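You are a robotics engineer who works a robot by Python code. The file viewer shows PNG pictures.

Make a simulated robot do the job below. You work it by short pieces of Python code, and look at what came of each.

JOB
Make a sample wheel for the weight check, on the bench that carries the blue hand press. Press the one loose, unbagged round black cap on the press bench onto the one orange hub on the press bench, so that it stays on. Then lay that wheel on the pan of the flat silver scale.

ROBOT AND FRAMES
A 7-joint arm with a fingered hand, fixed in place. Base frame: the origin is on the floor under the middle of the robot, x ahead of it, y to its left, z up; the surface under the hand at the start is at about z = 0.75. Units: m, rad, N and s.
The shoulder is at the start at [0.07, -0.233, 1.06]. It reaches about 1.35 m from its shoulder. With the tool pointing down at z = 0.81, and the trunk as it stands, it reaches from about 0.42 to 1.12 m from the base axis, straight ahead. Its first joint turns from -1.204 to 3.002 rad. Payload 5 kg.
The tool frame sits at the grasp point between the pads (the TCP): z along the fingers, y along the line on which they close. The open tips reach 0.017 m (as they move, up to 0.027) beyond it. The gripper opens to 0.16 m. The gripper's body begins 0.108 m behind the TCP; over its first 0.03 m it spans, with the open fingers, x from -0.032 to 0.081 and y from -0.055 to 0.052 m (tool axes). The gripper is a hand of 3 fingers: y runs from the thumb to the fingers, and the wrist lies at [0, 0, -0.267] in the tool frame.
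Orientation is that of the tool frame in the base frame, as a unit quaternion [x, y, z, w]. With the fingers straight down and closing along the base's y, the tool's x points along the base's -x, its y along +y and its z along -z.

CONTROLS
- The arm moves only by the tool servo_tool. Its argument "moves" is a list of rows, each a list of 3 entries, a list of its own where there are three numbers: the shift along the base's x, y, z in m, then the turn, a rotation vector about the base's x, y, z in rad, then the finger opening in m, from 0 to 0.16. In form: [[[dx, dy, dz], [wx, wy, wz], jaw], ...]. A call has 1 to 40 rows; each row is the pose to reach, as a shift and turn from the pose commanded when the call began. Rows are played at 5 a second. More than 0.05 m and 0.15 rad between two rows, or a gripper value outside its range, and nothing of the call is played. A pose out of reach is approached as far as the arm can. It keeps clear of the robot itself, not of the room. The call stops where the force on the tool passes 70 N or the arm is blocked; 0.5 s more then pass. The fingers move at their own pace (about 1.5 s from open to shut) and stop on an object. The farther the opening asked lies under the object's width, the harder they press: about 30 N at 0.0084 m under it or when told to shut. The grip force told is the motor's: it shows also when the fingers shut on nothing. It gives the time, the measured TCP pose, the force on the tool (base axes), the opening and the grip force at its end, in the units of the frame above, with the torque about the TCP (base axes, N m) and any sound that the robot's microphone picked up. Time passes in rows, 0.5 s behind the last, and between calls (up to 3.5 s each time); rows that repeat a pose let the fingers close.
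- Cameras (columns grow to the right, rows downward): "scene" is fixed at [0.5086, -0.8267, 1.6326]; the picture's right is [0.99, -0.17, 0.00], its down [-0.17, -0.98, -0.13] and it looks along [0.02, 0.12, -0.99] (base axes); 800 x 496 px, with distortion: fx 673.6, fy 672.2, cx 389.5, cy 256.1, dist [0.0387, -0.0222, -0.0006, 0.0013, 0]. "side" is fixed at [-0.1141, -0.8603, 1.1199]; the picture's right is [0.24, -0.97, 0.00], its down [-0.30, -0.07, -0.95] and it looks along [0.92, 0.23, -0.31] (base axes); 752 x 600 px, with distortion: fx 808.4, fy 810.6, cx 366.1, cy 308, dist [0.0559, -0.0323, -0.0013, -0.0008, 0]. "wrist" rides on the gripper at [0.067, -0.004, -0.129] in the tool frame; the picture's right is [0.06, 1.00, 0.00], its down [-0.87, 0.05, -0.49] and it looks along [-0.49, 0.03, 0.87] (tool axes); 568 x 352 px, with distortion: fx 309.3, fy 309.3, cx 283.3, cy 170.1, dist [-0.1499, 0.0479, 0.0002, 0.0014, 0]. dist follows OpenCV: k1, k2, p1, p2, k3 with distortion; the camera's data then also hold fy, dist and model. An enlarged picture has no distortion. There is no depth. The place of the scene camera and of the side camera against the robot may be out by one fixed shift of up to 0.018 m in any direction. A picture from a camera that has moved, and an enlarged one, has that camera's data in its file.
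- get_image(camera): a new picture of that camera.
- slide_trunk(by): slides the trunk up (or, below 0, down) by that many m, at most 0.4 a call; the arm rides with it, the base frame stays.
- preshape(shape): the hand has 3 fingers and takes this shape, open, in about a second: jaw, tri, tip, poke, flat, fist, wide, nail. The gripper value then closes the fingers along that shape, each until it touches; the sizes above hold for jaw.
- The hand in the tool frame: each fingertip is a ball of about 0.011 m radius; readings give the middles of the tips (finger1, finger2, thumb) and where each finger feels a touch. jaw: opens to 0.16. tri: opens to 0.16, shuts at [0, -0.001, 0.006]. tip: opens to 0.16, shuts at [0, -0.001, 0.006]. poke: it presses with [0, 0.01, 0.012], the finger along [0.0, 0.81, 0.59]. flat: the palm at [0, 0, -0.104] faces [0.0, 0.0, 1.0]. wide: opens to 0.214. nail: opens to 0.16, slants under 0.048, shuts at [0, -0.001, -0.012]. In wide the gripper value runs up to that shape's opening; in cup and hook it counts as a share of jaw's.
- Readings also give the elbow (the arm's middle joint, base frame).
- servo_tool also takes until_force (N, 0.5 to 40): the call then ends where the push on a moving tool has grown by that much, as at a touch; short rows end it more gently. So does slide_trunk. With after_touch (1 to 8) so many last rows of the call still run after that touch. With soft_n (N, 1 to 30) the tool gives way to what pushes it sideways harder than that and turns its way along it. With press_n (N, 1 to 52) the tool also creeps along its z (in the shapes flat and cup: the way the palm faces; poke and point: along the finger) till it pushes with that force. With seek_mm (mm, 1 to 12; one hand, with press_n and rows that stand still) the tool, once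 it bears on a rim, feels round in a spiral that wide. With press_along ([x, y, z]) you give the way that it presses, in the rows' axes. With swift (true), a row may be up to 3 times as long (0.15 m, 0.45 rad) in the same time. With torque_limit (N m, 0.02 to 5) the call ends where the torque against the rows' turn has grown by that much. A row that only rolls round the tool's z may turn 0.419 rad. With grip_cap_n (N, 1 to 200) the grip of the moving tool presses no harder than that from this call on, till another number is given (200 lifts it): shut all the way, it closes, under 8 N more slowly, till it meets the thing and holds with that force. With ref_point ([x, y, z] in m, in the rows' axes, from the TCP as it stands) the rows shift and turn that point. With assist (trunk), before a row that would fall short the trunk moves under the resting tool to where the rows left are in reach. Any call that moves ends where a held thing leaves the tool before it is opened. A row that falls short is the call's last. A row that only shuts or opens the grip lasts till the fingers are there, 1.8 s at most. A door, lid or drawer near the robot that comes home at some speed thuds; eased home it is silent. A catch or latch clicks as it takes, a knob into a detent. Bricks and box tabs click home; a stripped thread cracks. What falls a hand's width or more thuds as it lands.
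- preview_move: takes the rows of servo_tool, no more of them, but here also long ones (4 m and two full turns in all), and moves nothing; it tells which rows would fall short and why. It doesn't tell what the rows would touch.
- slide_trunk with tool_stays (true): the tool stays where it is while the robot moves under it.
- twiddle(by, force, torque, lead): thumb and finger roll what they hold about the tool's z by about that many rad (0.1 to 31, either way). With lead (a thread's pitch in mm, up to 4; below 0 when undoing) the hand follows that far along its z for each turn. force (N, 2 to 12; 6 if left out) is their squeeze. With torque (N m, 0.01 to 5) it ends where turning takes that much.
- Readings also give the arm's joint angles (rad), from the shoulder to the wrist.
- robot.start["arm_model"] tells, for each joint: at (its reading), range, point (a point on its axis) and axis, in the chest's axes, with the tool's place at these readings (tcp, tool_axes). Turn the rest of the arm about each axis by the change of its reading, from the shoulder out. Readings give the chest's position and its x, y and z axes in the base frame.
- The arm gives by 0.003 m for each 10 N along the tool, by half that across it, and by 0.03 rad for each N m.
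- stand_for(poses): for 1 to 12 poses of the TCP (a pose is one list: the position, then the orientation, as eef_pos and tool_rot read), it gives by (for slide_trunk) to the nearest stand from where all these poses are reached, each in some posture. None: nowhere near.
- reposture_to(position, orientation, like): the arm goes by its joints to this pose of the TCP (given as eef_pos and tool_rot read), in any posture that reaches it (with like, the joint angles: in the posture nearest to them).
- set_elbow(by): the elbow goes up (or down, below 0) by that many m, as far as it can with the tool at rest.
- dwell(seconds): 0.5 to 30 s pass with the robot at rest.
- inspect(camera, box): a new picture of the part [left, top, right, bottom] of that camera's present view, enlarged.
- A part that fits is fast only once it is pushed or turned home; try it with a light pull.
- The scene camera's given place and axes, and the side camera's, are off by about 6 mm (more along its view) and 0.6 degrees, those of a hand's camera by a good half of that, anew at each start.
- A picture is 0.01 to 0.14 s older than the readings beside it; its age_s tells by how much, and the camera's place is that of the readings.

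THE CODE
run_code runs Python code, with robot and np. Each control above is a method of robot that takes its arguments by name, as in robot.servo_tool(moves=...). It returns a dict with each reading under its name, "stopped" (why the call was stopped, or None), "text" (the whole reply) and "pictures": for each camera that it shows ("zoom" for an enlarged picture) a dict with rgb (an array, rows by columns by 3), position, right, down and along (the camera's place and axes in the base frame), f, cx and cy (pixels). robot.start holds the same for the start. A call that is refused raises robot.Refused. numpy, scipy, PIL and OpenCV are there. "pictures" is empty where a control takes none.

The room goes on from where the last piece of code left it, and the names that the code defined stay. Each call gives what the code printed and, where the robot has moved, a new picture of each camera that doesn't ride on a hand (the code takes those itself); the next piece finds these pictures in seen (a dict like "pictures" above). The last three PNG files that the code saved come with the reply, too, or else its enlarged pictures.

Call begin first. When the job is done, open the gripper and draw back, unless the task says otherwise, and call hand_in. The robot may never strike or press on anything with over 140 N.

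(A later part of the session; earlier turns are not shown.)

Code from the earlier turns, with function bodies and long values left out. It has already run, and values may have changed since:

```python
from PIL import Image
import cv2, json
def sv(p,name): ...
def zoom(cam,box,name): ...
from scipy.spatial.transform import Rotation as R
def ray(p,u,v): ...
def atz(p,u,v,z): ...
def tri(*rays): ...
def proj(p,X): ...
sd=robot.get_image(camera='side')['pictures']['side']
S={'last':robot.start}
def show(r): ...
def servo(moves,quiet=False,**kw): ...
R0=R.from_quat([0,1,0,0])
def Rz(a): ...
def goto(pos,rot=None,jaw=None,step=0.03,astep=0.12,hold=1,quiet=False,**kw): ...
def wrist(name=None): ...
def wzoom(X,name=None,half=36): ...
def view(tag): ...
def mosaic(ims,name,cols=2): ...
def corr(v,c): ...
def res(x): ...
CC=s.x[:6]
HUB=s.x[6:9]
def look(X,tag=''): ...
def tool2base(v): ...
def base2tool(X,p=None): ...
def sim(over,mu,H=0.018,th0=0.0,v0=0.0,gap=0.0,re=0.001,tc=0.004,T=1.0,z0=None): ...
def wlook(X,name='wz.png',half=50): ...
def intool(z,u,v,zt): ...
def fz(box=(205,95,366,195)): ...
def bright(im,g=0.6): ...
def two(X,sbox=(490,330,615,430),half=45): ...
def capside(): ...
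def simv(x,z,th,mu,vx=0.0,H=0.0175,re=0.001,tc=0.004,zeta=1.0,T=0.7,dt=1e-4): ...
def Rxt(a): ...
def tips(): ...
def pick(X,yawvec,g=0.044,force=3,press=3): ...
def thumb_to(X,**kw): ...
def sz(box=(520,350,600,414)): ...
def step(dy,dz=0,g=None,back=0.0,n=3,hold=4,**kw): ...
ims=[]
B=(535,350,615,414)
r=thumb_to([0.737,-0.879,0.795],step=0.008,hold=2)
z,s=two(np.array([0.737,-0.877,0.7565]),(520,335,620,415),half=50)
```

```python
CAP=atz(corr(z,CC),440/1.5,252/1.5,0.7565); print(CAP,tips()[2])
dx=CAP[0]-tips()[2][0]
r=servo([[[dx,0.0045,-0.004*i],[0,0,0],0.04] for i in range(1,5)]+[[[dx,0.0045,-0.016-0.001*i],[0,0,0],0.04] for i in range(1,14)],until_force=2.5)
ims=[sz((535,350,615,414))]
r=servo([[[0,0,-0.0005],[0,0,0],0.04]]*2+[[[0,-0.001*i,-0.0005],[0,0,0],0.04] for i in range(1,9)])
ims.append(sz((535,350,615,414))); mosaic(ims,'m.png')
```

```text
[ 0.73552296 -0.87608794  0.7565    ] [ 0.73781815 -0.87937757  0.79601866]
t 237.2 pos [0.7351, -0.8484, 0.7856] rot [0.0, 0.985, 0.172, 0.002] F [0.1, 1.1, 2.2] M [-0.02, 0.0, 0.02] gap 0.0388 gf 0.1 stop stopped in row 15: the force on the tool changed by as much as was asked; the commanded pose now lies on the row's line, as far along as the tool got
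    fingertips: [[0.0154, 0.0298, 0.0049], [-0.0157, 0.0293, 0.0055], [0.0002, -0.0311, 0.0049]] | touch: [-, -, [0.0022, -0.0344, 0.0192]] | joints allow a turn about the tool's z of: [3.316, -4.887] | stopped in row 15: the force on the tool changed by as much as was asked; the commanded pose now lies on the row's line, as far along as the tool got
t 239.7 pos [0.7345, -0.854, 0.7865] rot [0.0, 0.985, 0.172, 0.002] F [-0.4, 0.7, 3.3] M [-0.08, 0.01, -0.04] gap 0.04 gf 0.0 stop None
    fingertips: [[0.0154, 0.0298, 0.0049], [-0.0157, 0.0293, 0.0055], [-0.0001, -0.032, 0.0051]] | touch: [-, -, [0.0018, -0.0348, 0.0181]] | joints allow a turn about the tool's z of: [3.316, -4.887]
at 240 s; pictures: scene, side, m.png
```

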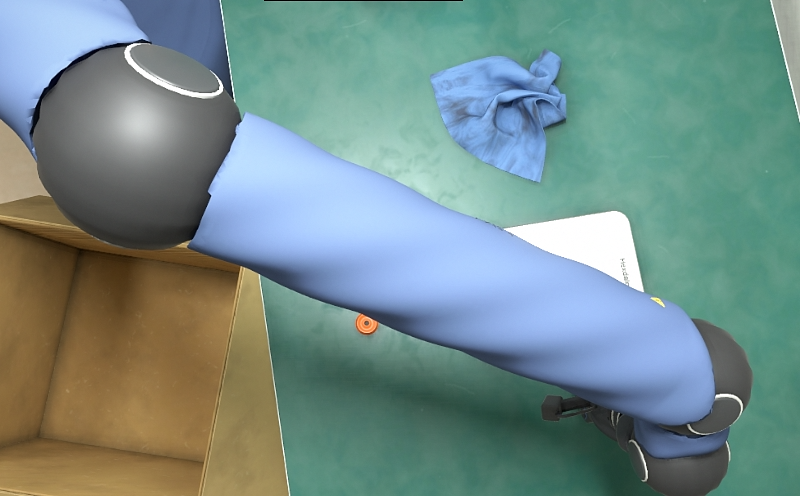

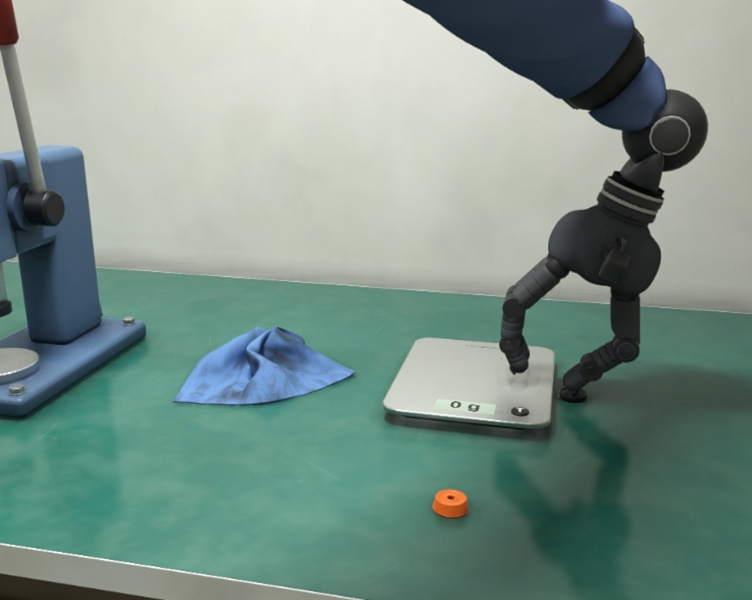

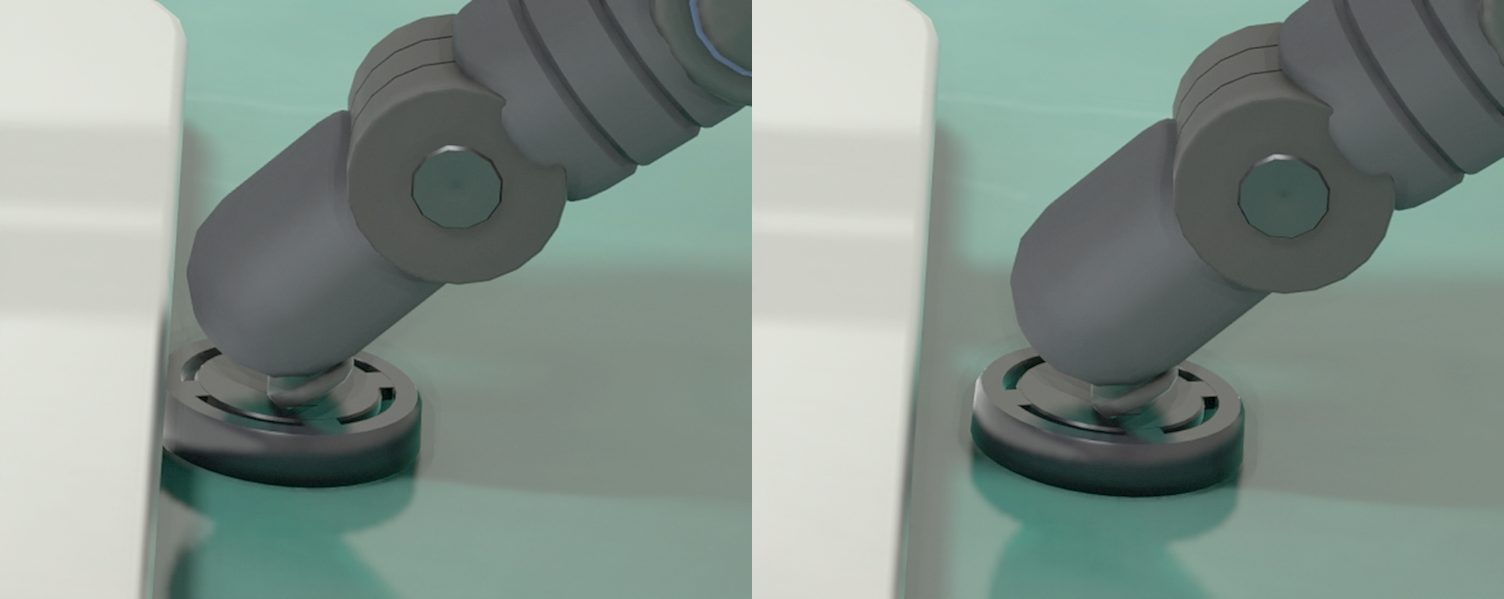

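```python
def drag(dx,dy,st=0.006):
    n=int(np.ceil(np.hypot(dx,dy)/st))
    return servo([[[dx*i/n,dy*i/n,0],[0,0,0],0.04] for i in range(1,n+1)],press_n=2.5,press_along=[0,0,-1])
def tz():
    u,v=proj(sd,tips()[2]+[0,0,-0.012])[0]; return cv2.resize(sz((int(u)-45,int(v)-40,int(u)+45,int(v)+32)),(500,400))
ims=[]
r=drag(0,-0.038,0.004); ims.append(tz())
r=drag(-0.08,0); ims.append(tz())
mosaic(ims,'m.png'); print(tips().round(4))
```

```text
t 242.2 pos [0.7348, -0.8933, 0.7855] rot [0.0, 0.985, 0.172, 0.001] F [-0.6, -0.4, 1.7] M [-0.06, 0.01, 0.02] gap 0.0403 gf 0.0 stop None
    fingertips: [[0.0154, 0.0298, 0.0049], [-0.0157, 0.0293, 0.0055], [-0.0001, -0.032, 0.0051]] | touch: [-, -, [0.0008, -0.0359, 0.0196]] | joints allow a turn about the tool's z of: [3.316, -4.712]
t 245.5 pos [0.6541, -0.894, 0.7868] rot [-0.001, 0.985, 0.172, 0.002] F [-0.3, -0.2, 2.0] M [-0.04, 0.01, -0.03] gap 0.0394 gf 0.0 stop None
    fingertips: [[0.0154, 0.0298, 0.0049], [-0.0157, 0.0293, 0.0055], [-0.0001, -0.032, 0.0051]] | touch: [-, -, [0.0023, -0.037, 0.0187]] | joints allow a turn about the tool's z of: [3.316, -4.712]
[[ 0.6386 -0.8643  0.7922]
 [ 0.6697 -0.8645  0.7916]
 [ 0.6543 -0.9224  0.7712]]
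at 246 s; pictures: scene, side, m.png
```

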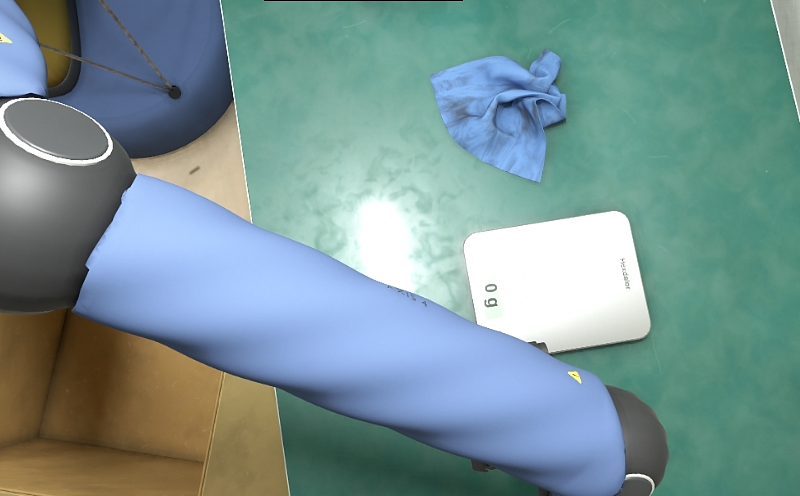

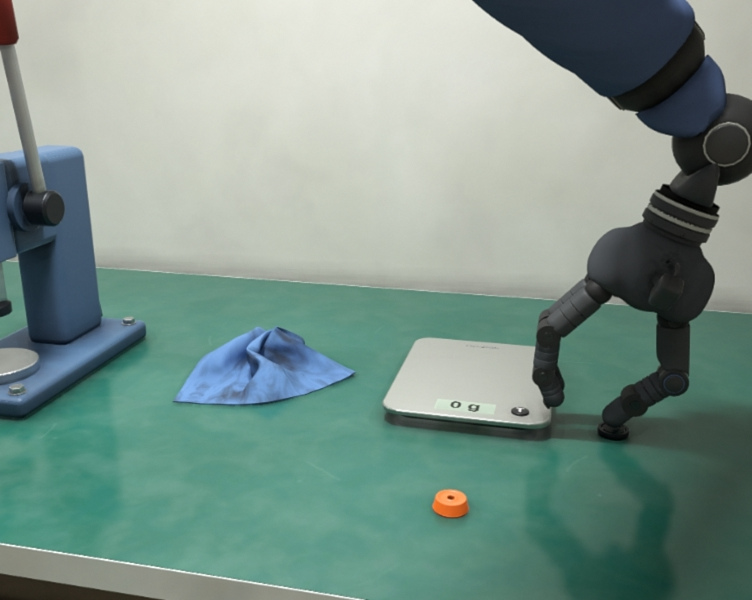

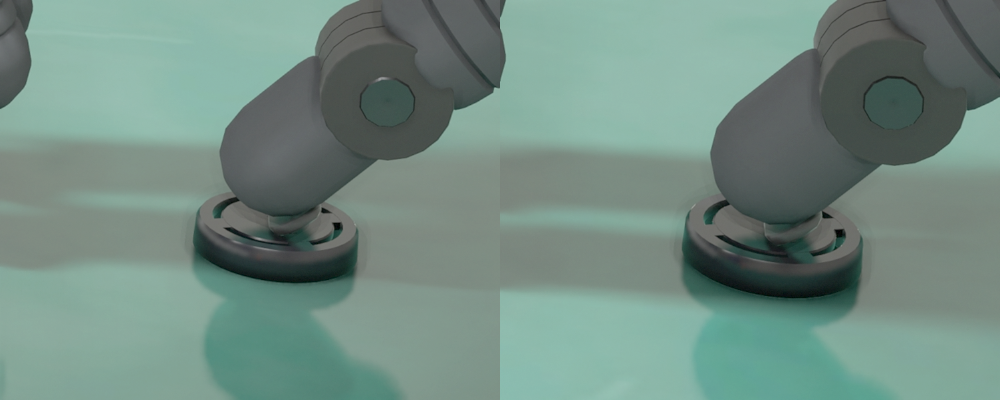

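```python
ims=[]
r=drag(-0.112,0); ims.append(tz())
r=drag(0,0.134); ims.append(tz())
mosaic(ims,'m.png'); print(tips().round(4)); CAP=tips()[2]*[1,1,0]+[0,0,0.7565]
r=servo([[[0,0,0.003],[0,0,0],0.04],[[0,0,0.01],[0,0,0],0.04],[[0,0,0.025],[0,0,0],0.04],[[0,0,0.045],[0,0,0],0.04]])
```

```text
t 249.7 pos [0.5421, -0.8933, 0.7855] rot [-0.001, 0.985, 0.171, 0.003] F [0.0, -0.7, 4.7] M [-0.1, 0.0, 0.01] gap 0.0401 gf 0.1 stop None
    fingertips: [[0.0154, 0.0298, 0.0049], [-0.0157, 0.0293, 0.0055], [-0.0001, -0.032, 0.0051]] | touch: [-, -, [0.0034, -0.0352, 0.018]] | joints allow a turn about the tool's z of: [3.316, -4.363]
t 254.9 pos [0.5419, -0.7588, 0.7863] rot [-0.001, 0.985, 0.171, 0.002] F [-0.8, -0.4, 3.0] M [-0.07, 0.01, 0.0] gap 0.0399 gf 0.1 stop None
    fingertips: [[0.0154, 0.0298, 0.0049], [-0.0157, 0.0293, 0.0055], [-0.0001, -0.032, 0.0051]] | touch: [-, -, [0.0015, -0.036, 0.0189]] | joints allow a turn about the tool's z of: [2.967, -3.84]
[[ 0.5264 -0.7291  0.7917]
 [ 0.5575 -0.7293  0.7911]
 [ 0.5421 -0.7872  0.7707]]
t 256.4 pos [0.5411, -0.7599, 0.8291] rot [0.0, 0.985, 0.173, 0.002] F [0.1, -0.1, -0.1] M [0.01, 0.02, 0.01] gap 0.0398 gf 0.0 stop None
    fingertips: [[0.0154, 0.0298, 0.0049], [-0.0157, 0.0293, 0.0055], [-0.0001, -0.032, 0.0051]] | joints allow a turn about the tool's z of: [2.967, -3.84]
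at 256 s; pictures: scene, side, m.png
```

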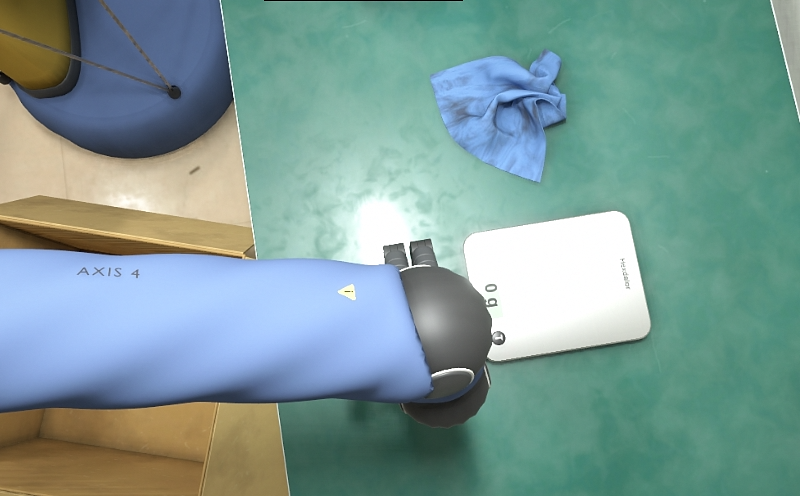

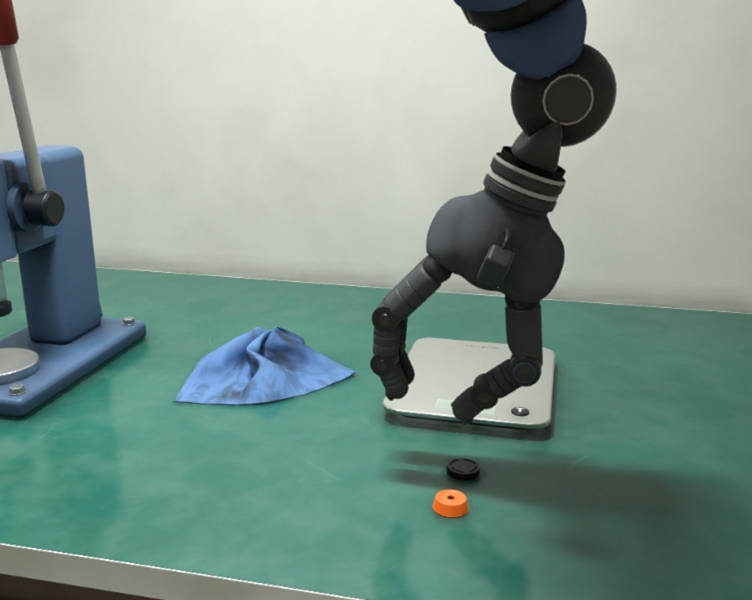

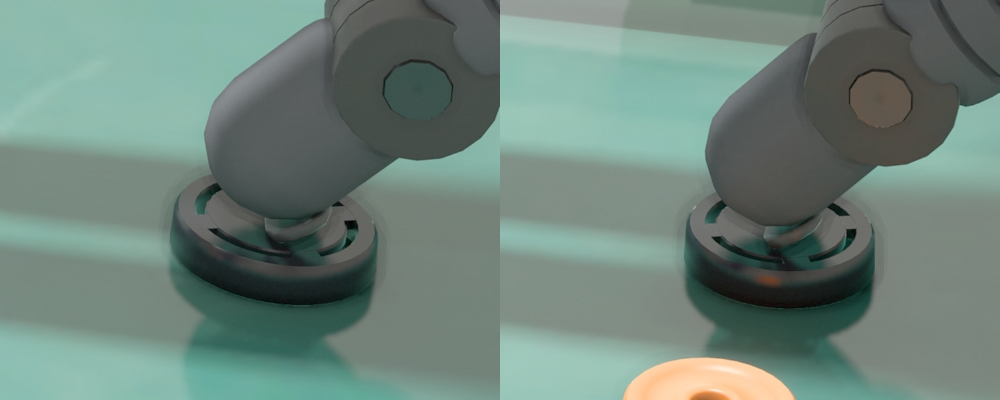

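```python
r=goto([0.541,-0.788,0.83],R0,hold=0)
r=robot.preshape(shape='nail'); S['last']=r
r=goto([0.541,-0.788,0.80],R0,jaw=0.044,hold=5,grip_cap_n=20)
r=goto([0.541,-0.788,0.775],R0,jaw=0.044,step=0.008,hold=3)
z1=wlook(CAP,'wz.png'); z2=wlook(HUB,'wz2.png')
```

```text
t 258.2 pos [0.5441, -0.7864, 0.8287] rot [0.0, 1.0, -0.002, -0.002] F [0.2, -0.3, -0.7] M [0.01, 0.03, 0.01] gap 0.0398 gf 0.1 stop None
    fingertips: [[0.0154, 0.0298, 0.0049], [-0.0157, 0.0293, 0.0055], [-0.0001, -0.032, 0.0051]] | joints allow a turn about the tool's z of: [2.793, -3.491]
t 261.8 pos [0.5412, -0.7907, 0.8008] rot [-0.002, 1.0, 0.0, 0.002] F [1.0, -0.5, -0.2] M [0.02, 0.0, -0.02] gap 0.0411 gf 0.1 stop None
    mean force: [0.07, 0.06, 0.03] | fingertips: [[0.0159, 0.031, -0.012], [-0.0145, 0.0302, -0.0116], [0.0006, -0.034, -0.0119]] | joints allow a turn about the tool's z of: [2.793, -3.491]
t 263.3 pos [0.5395, -0.7875, 0.7756] rot [-0.002, 1.0, -0.001, 0.002] F [-0.2, -0.3, -0.7] M [0.01, 0.01, -0.02] gap 0.0428 gf 0.0 stop None
    mean force: [0.19, 0.18, -0.25] | fingertips: [[0.0149, 0.0319, -0.0121], [-0.0157, 0.0327, -0.0127], [0.0002, -0.0344, -0.0125]] | joints allow a turn about the tool's z of: [2.793, -3.665]
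at 263 s; pictures: scene, side, wz.png, wz2.png
```

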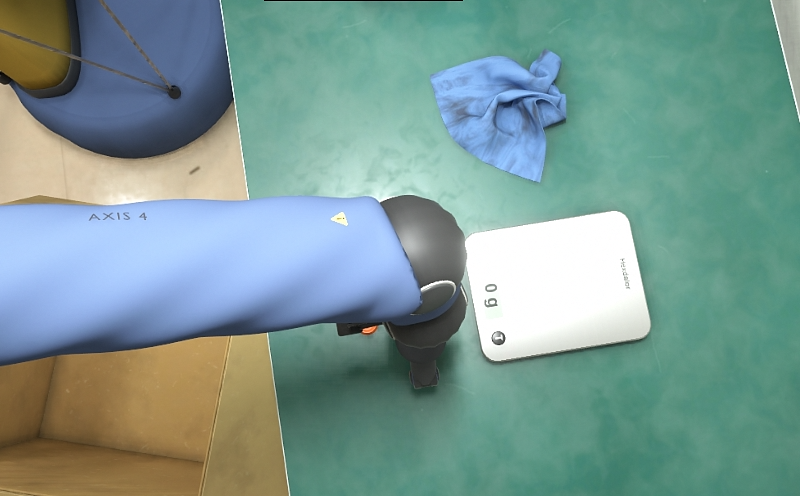

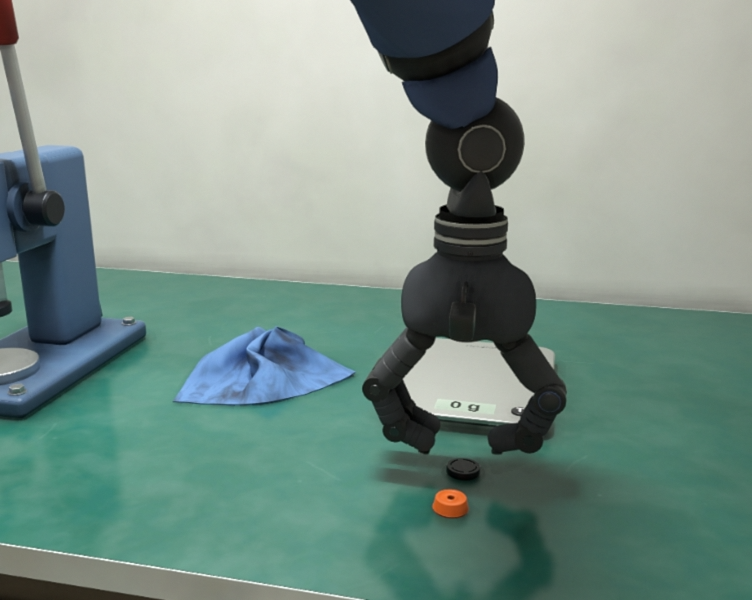

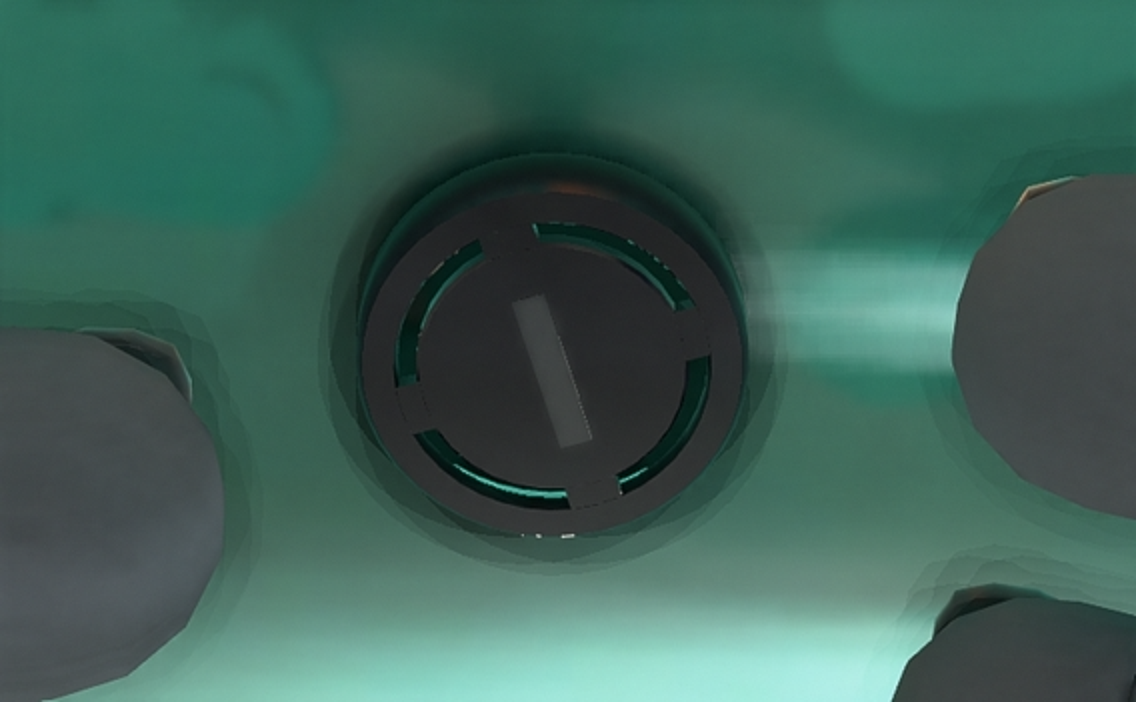

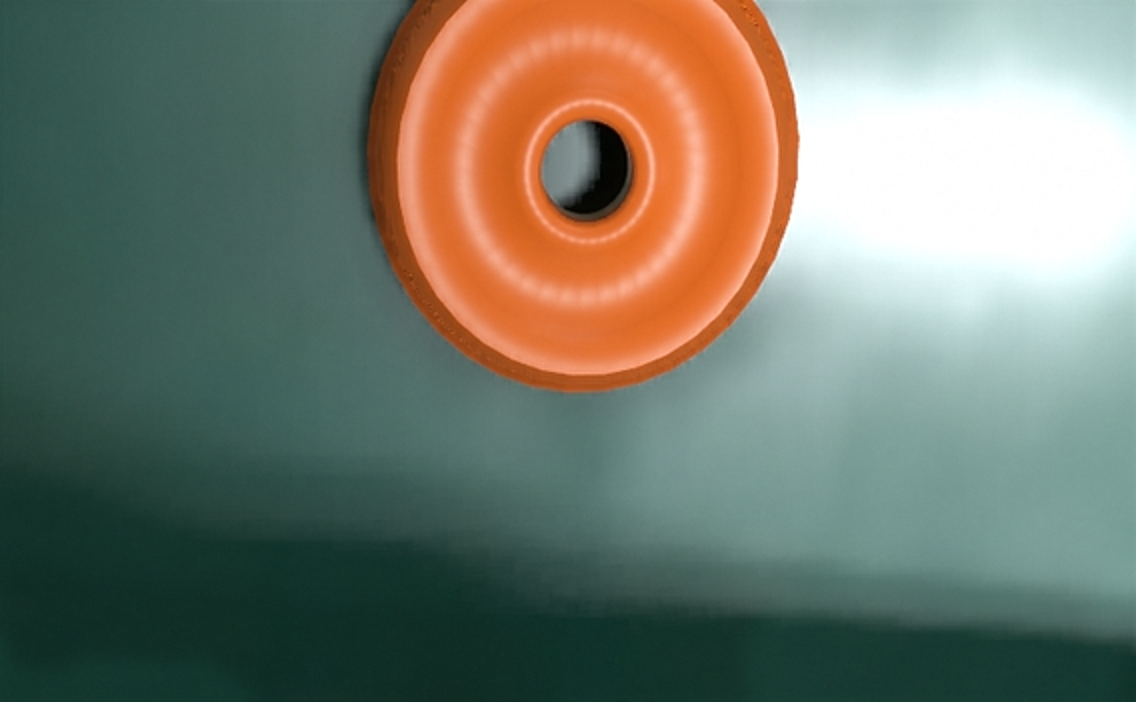

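```python
CAP=atz(corr(z1,CC),552/2,371/2,0.7565); H2=atz(corr(z2,CC),587/2,170/2,0.761); print(CAP,H2,HUB)
r=pick(CAP,np.array([0,-0.0014,0]))
FB=(205,105,366,205)
fa=fz(FB); sa=sz((425,435,505,499))
r=servo([[[0,0,h],[0,0,0],0.0] for h in (0.001,0.002,0.003,0.004,0.005,0.005,0.005)])
fb=fz(FB); sb=sz((425,435,505,499))
mosaic([bright(fa['rgb']),bright(fb['rgb'])],'m.png'); mosaic([sa,sb],'m2.png')
```

```text
[ 0.54471817 -0.78794649  0.7565    ] [ 0.48231251 -0.78531783  0.761     ] [ 0.48138864 -0.78718369  0.76120132]
t 266.2 pos [0.5448, -0.7879, 0.7484] rot [-0.002, 1.0, 0.001, 0.001] F [0.1, 0.0, 0.5] M [0.04, 0.02, 0.03] gap 0.0428 gf 0.0 stop stopped in row 12: the force on the tool changed by as much as was asked; the commanded pose now lies on the row's line, as far along as the tool got
    fingertips: [[0.0157, 0.033, -0.0109], [-0.0157, 0.0327, -0.0127], [0.0002, -0.0344, -0.0125]] | touch: [[0.0185, 0.0262, -0.0011], [-0.0123, 0.0261, -0.0004], -] | joints allow a turn about the tool's z of: [2.793, -3.665] | stopped in row 12: the force on the tool changed by as much as was asked; the commanded pose now lies on the row's line, as far along as the tool got
t 268.4 pos [0.5447, -0.7886, 0.7494] rot [-0.002, 1.0, 0.0, 0.001] F [-0.3, 0.6, 3.7] M [0.01, 0.01, -0.01] gap 0.0203 gf 3.3 stop None
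    mean force: [-0.1, -0.13, 2.62] | fingertips: [[0.0148, 0.0203, -0.0124], [-0.0154, 0.0176, -0.0117], [0.0003, -0.0245, -0.0129]] | touch: [[0.0104, 0.0164, -0.0018], [-0.0121, 0.0141, -0.0014], [-0.0002, -0.0163, -0.0062]] | joints allow a turn about the tool's z of: [2.793, -3.665]
t 269.9 pos [0.5455, -0.7886, 0.7515] rot [-0.001, 1.0, 0.0, 0.001] F [0.7, 0.0, 0.5] M [0.0, 0.0, 0.04] gap 0.0197 gf 3.1 stop None
    mean force: [-0.21, 0.1, 0.24] | fingertips: [[0.0148, 0.0203, -0.0124], [-0.0149, 0.0186, -0.0106], [0.0005, -0.0232, -0.0133]] | touch: [[0.0088, 0.0133, -0.0019], [-0.0089, 0.0122, -0.0003], [-0.0007, -0.0137, -0.006]] | joints allow a turn about the tool's z of: [2.793, -3.665]
at 270 s; pictures: scene, side, m.png, m2.png
```

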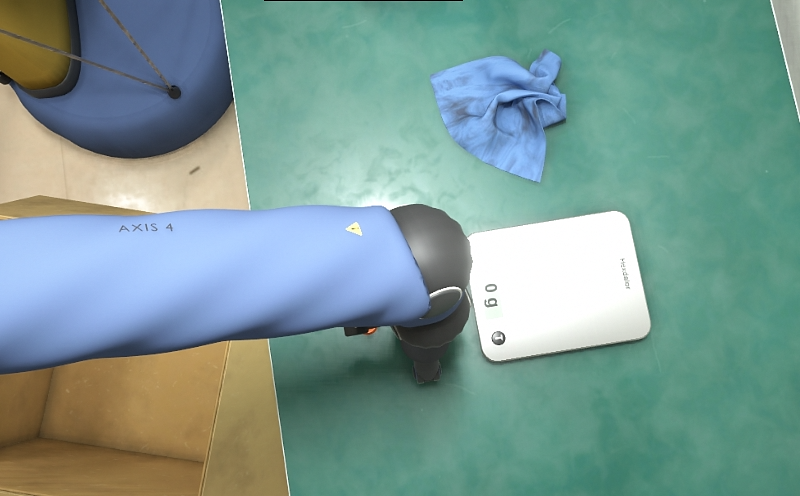

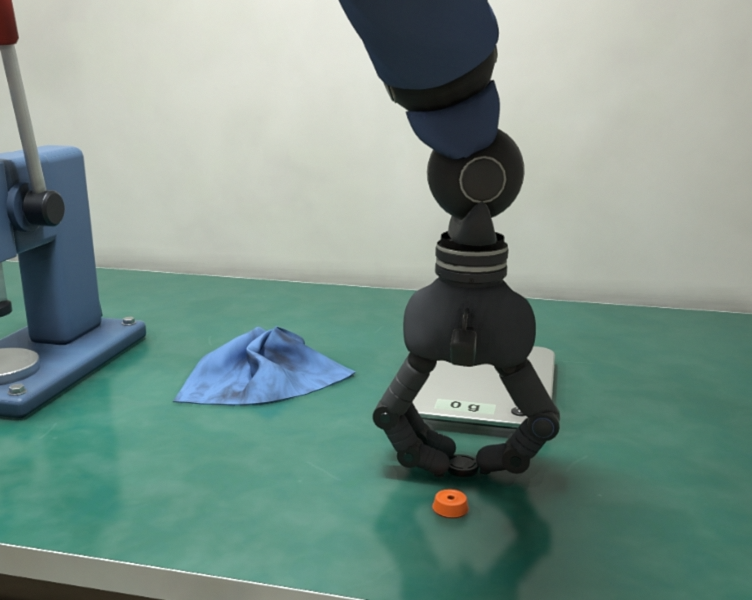

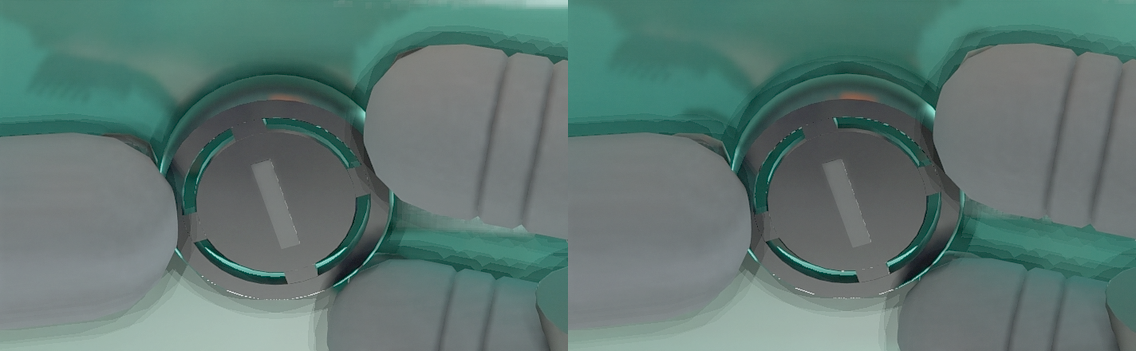

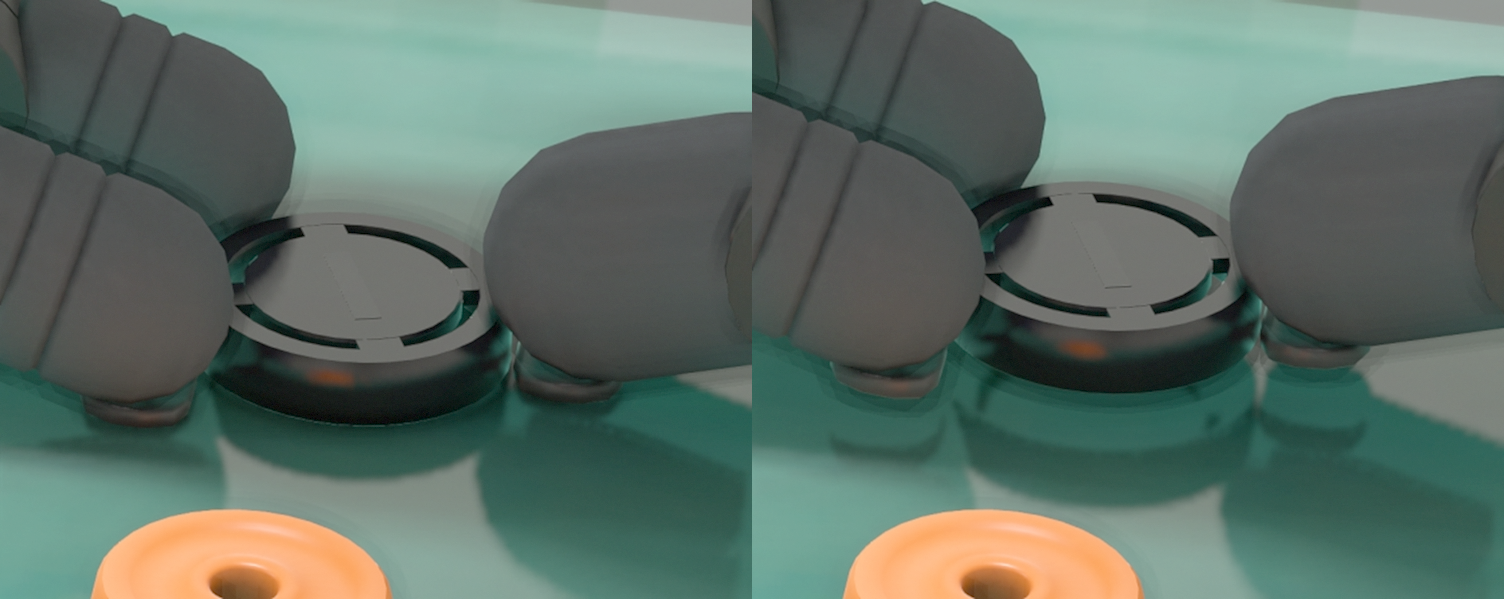

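```python
def rel(d,st=0.002,hold=2,**kw):
    d=np.array(d,float); n=max(1,int(np.ceil(np.linalg.norm(d)/st)))
    return servo([[d*i/n,[0,0,0],S['jaw']] for i in range(1,n+1)]+[[d,[0,0,0],S['jaw']]]*hold,**kw)
r=rel([-0.018,0.002,0.0],st=0.003,hold=0)
if not r['stopped']: r=rel([-0.012,0,0.0115],st=0.002)
fa=fz((185,20,385,205)); print(fa['rgb'].shape)
sa=robot.inspect(camera='side',box=[410,440,500,525])['pictures']['zoom']
Image.fromarray(bright(fa['rgb'])).resize((1136,702),Image.BICUBIC).save('wz.png'); Image.fromarray(bright(sa['rgb'])).save('sz.png')
```

```text
t 271.8 pos [0.5265, -0.7846, 0.7532] rot [-0.001, 1.0, 0.0, 0.002] F [0.2, -0.3, 0.1] M [0.02, 0.04, 0.02] gap 0.0197 gf 3.2 stop None
    fingertips: [[0.0148, 0.0203, -0.0124], [-0.0149, 0.0186, -0.0106], [0.0005, -0.0232, -0.0133]] | touch: [[0.0092, 0.0138, -0.0016], [-0.0094, 0.0115, -0.0015], [-0.0004, -0.0144, -0.0077]] | joints allow a turn about the tool's z of: [2.793, -3.665]
t 272.9 pos [0.5233, -0.7854, 0.755] rot [-0.001, 1.0, 0.0, 0.001] F [-0.5, -0.5, 0.9] M [-0.01, 0.0, 0.01] gap 0.0068 gf 0.1 stop stopped in row 4: the held thing left the tool; the commanded pose is now the measured one
    fingertips: [[0.0144, 0.0127, -0.0121], [-0.0151, 0.0126, -0.0123], [0.0, -0.0162, -0.0122]] | joints allow a turn about the tool's z of: [2.793, -3.665] | stopped in row 4: the held thing left the tool; the commanded pose is now the measured one
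(351, 568, 3)
at 273 s; pictures: scene, side, wz.png, sz.png
```

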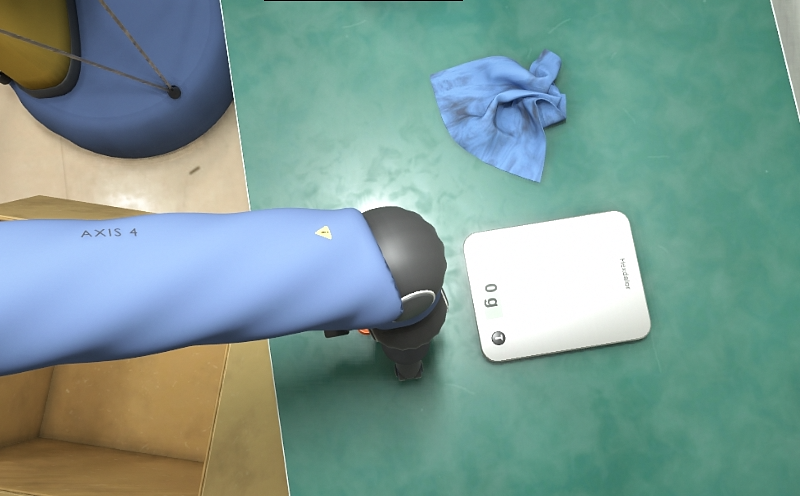

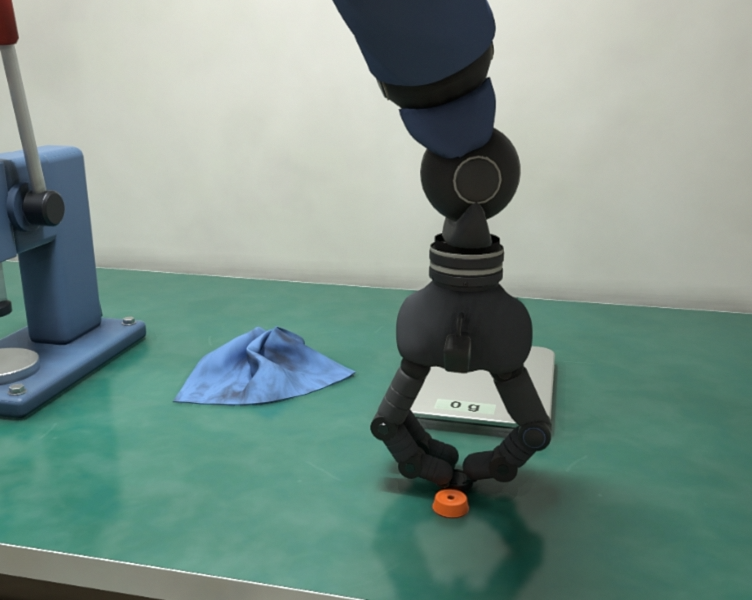

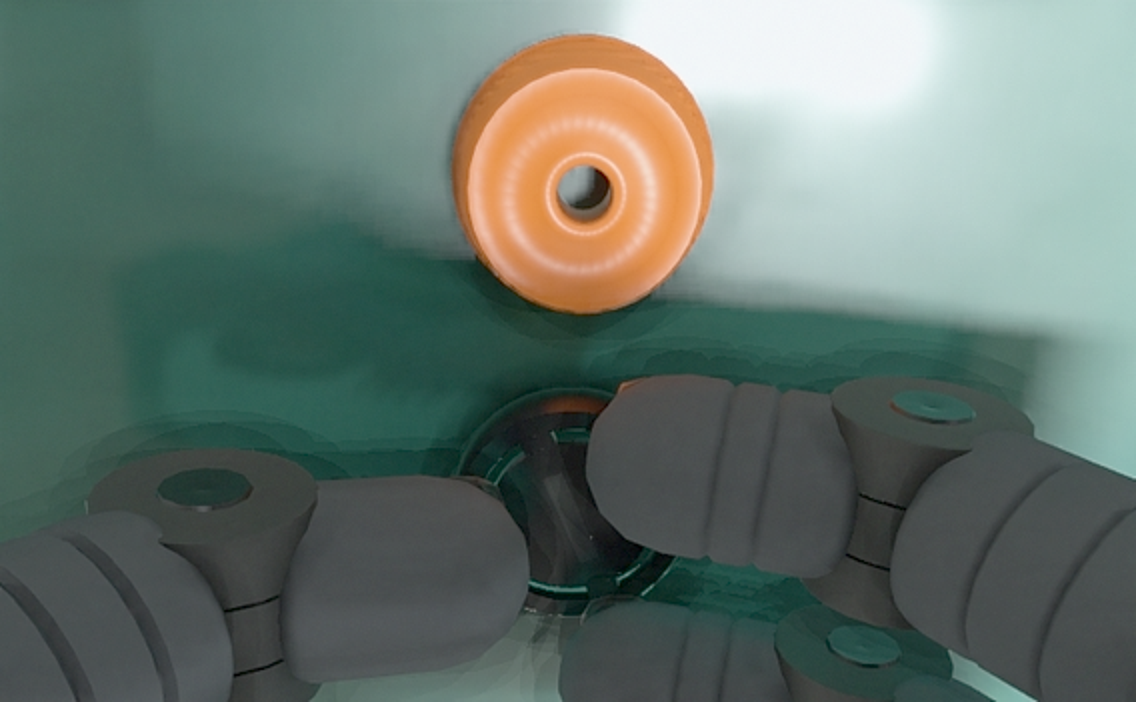

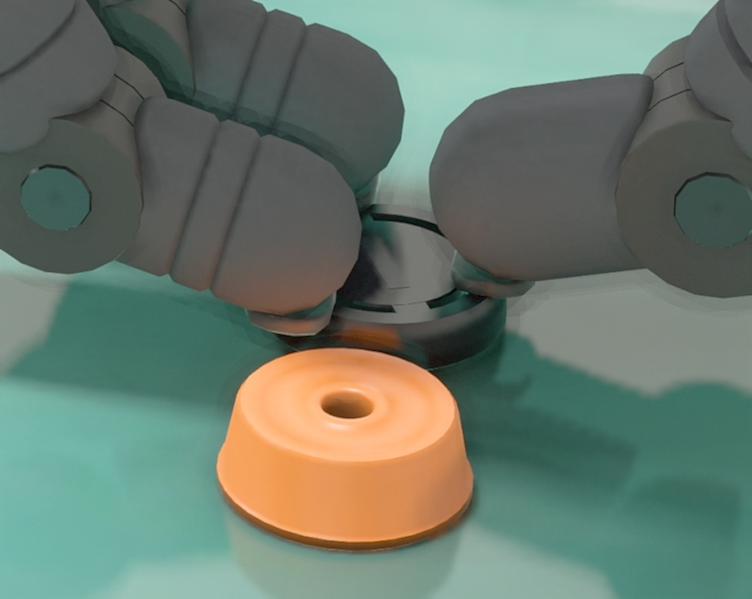

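```python
r=servo([[[0,0,0.003],[0,0,0],0.006],[[0,0,0.008],[0,0,0],0.006],[[0,0,0.015],[0,0,0],0.006],[[0,0,0.018],[0,0,0],0.02]]+[[[0,0,0.018],[0,0,0],0.044]]*3); S['jaw']=0.044
z1=wlook(np.array([0.526,-0.786,0.7565]))
```

```text
t 274.9 pos [0.5245, -0.7856, 0.7741] rot [-0.001, 1.0, 0.0, 0.001] F [-0.1, -0.3, -0.8] M [0.03, 0.01, 0.02] gap 0.0461 gf 0.1 stop None
    mean force: [0.09, -0.06, 0.19] | fingertips: [[0.015, 0.0328, -0.011], [-0.0144, 0.0324, -0.0112], [0.0, -0.0331, -0.0133]] | joints allow a turn about the tool's z of: [2.793, -3.665]
at 275 s; pictures: scene, side, wz.png
```

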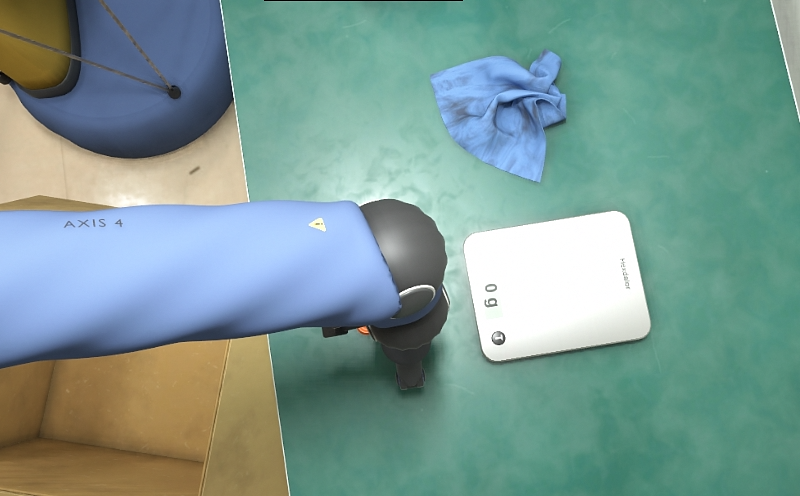

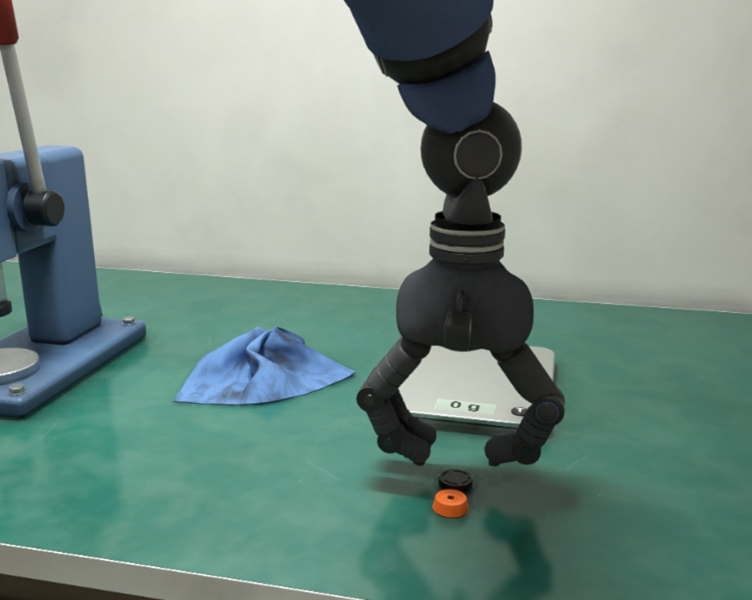

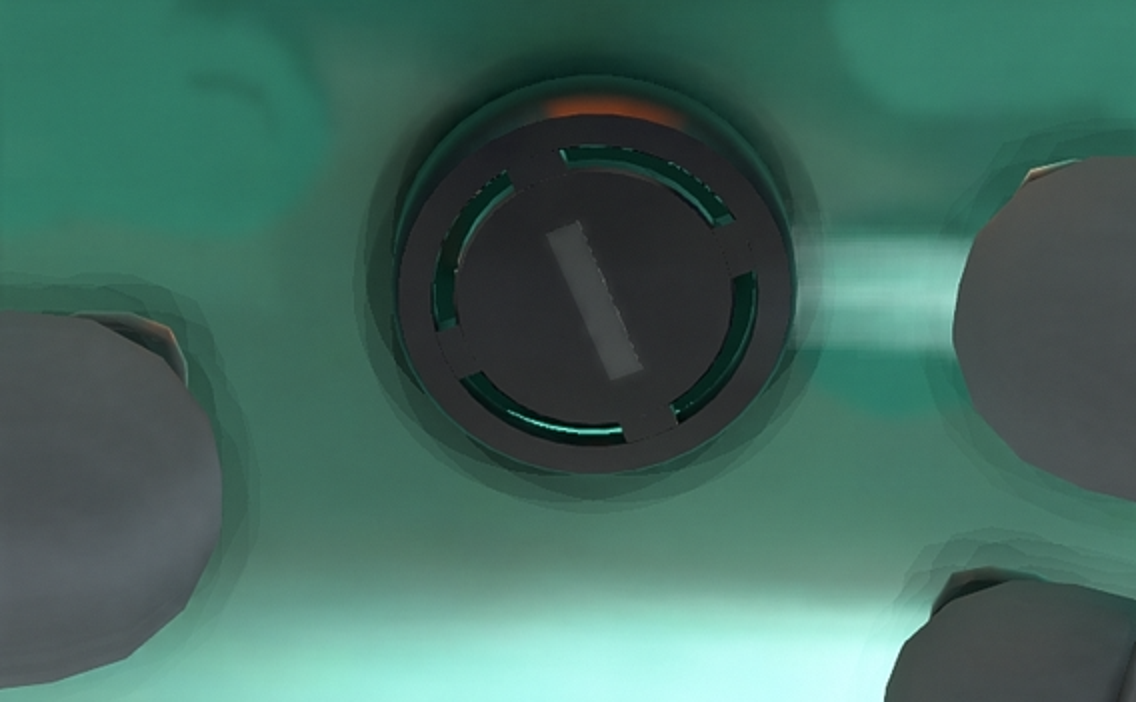

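```python
CAMT=np.array([0.0670,-0.0043,-0.1293])
def intool2(z,u,v,zt):
    # ray in the tool frame with the camera's fixed mounting
    Rt=R.from_quat(z['q']); w=corr(z,CC); o,d=ray(w,u,v); d=Rt.inv().apply(d); o=CAMT+CC[:3]
    return o+d*(zt-o[2])/d[2]
print('ref held',intool2(fb,278,203,-0.007))
c=intool2(z1,594/2,301/2,0.7741-0.7565); print(c)
d=R0.apply(c-[0,0.0014,0])
r=servo([[[d[0],d[1],-0.005*i],[0,0,0],0.042] for i in range(1,4)]+[[[d[0],d[1],-0.015-0.0012*i],[0,0,0],0.042] for i in range(1,13)],until_force=2.5); S['jaw']=0.042
fa=fz(FB); Image.fromarray(bright(fa['rgb'])).resize((1136,702),Image.BICUBIC).save('wz.png')
```

```text
ref held [ 0.00075243  0.000521   -0.007     ]
[0.00118677 0.00159945 0.0176    ]
t 278.0 pos [0.5217, -0.7846, 0.7488] rot [-0.001, 1.0, 0.0, 0.001] F [0.0, -0.4, 0.5] M [-0.01, 0.01, -0.02] gap 0.0413 gf 0.0 stop stopped in row 13: the force on the tool changed by as much as was asked; the commanded pose now lies on the row's line, as far along as the tool got
    fingertips: [[0.0143, 0.0309, -0.0125], [-0.0155, 0.0314, -0.0117], [0.0003, -0.0326, -0.0137]] | touch: [[0.0174, 0.0253, -0.0011], -, -] | joints allow a turn about the tool's z of: [2.793, -3.665] | stopped in row 13: the force on the tool changed by as much as was asked; the commanded pose now lies on the row's line, as far along as the tool got
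at 278 s; pictures: scene, side, wz.png
```

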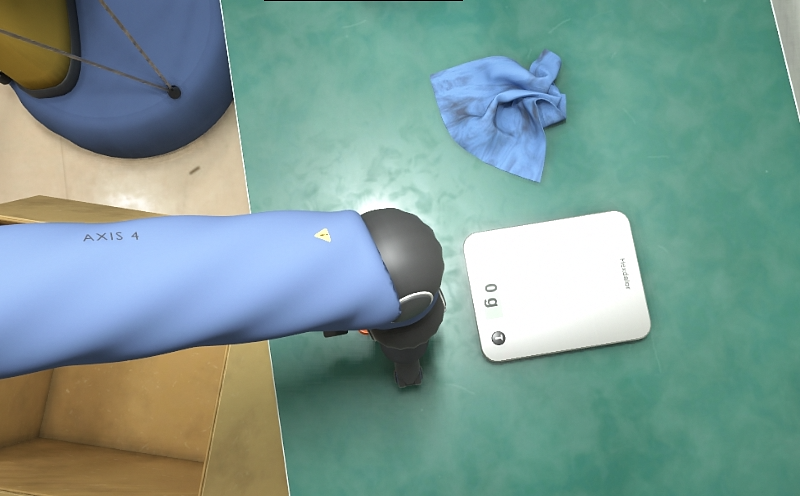

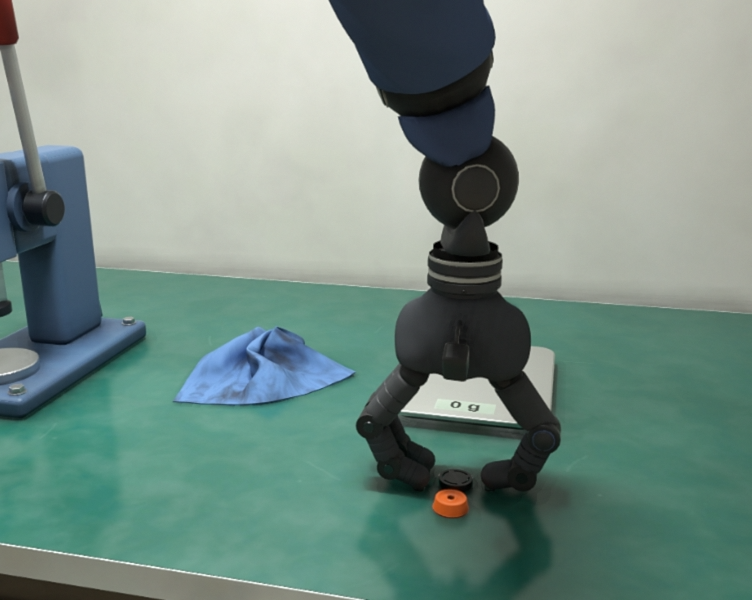

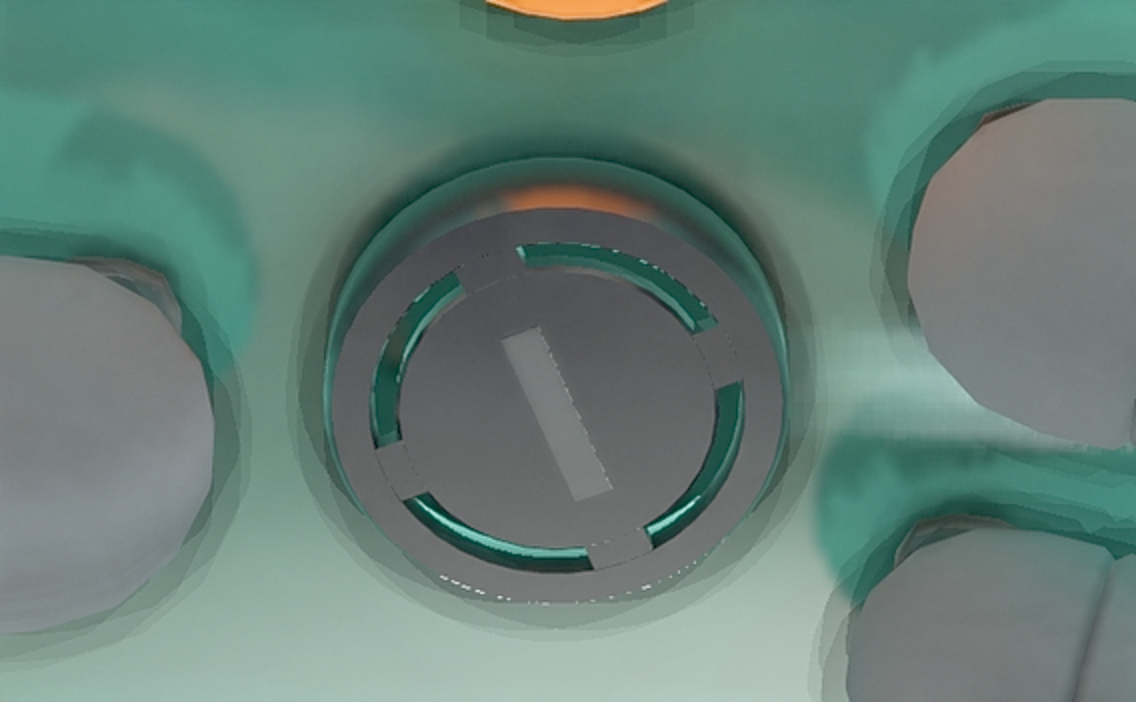

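```python
r=servo([[[0,0,0],[0,0,0],0.042]]*2+[[[0,0,0],[0,0,0],0.0]]*4,grip_cap_n=5,press_n=2.5); S['jaw']=0.0
fa=fz((165,25,405,205))
Image.fromarray(bright(fa['rgb'])).resize((1136,702),Image.BICUBIC).save('wz.png')
sa=robot.inspect(camera='side',box=[405,450,505,530])['pictures']['zoom']; Image.fromarray(bright(sa['rgb'])).save('sz.png')
```

```text
t 280.5 pos [0.5223, -0.7859, 0.7489] rot [0.0, 1.0, 0.0, 0.002] F [0.0, -0.9, 3.4] M [0.03, -0.01, -0.01] gap 0.0164 gf 5.2 stop None
    mean force: [0.01, 0.16, 2.12] | fingertips: [[0.0138, 0.0151, -0.0108], [-0.0153, 0.0152, -0.0121], [0.0012, -0.0275, -0.0132]] | touch: [[0.0094, 0.0079, -0.0015], [-0.0097, 0.0079, -0.002], [0.0007, -0.0198, -0.0063]] | joints allow a turn about the tool's z of: [2.793, -3.665]
at 281 s; pictures: scene, side, wz.png, sz.png
```

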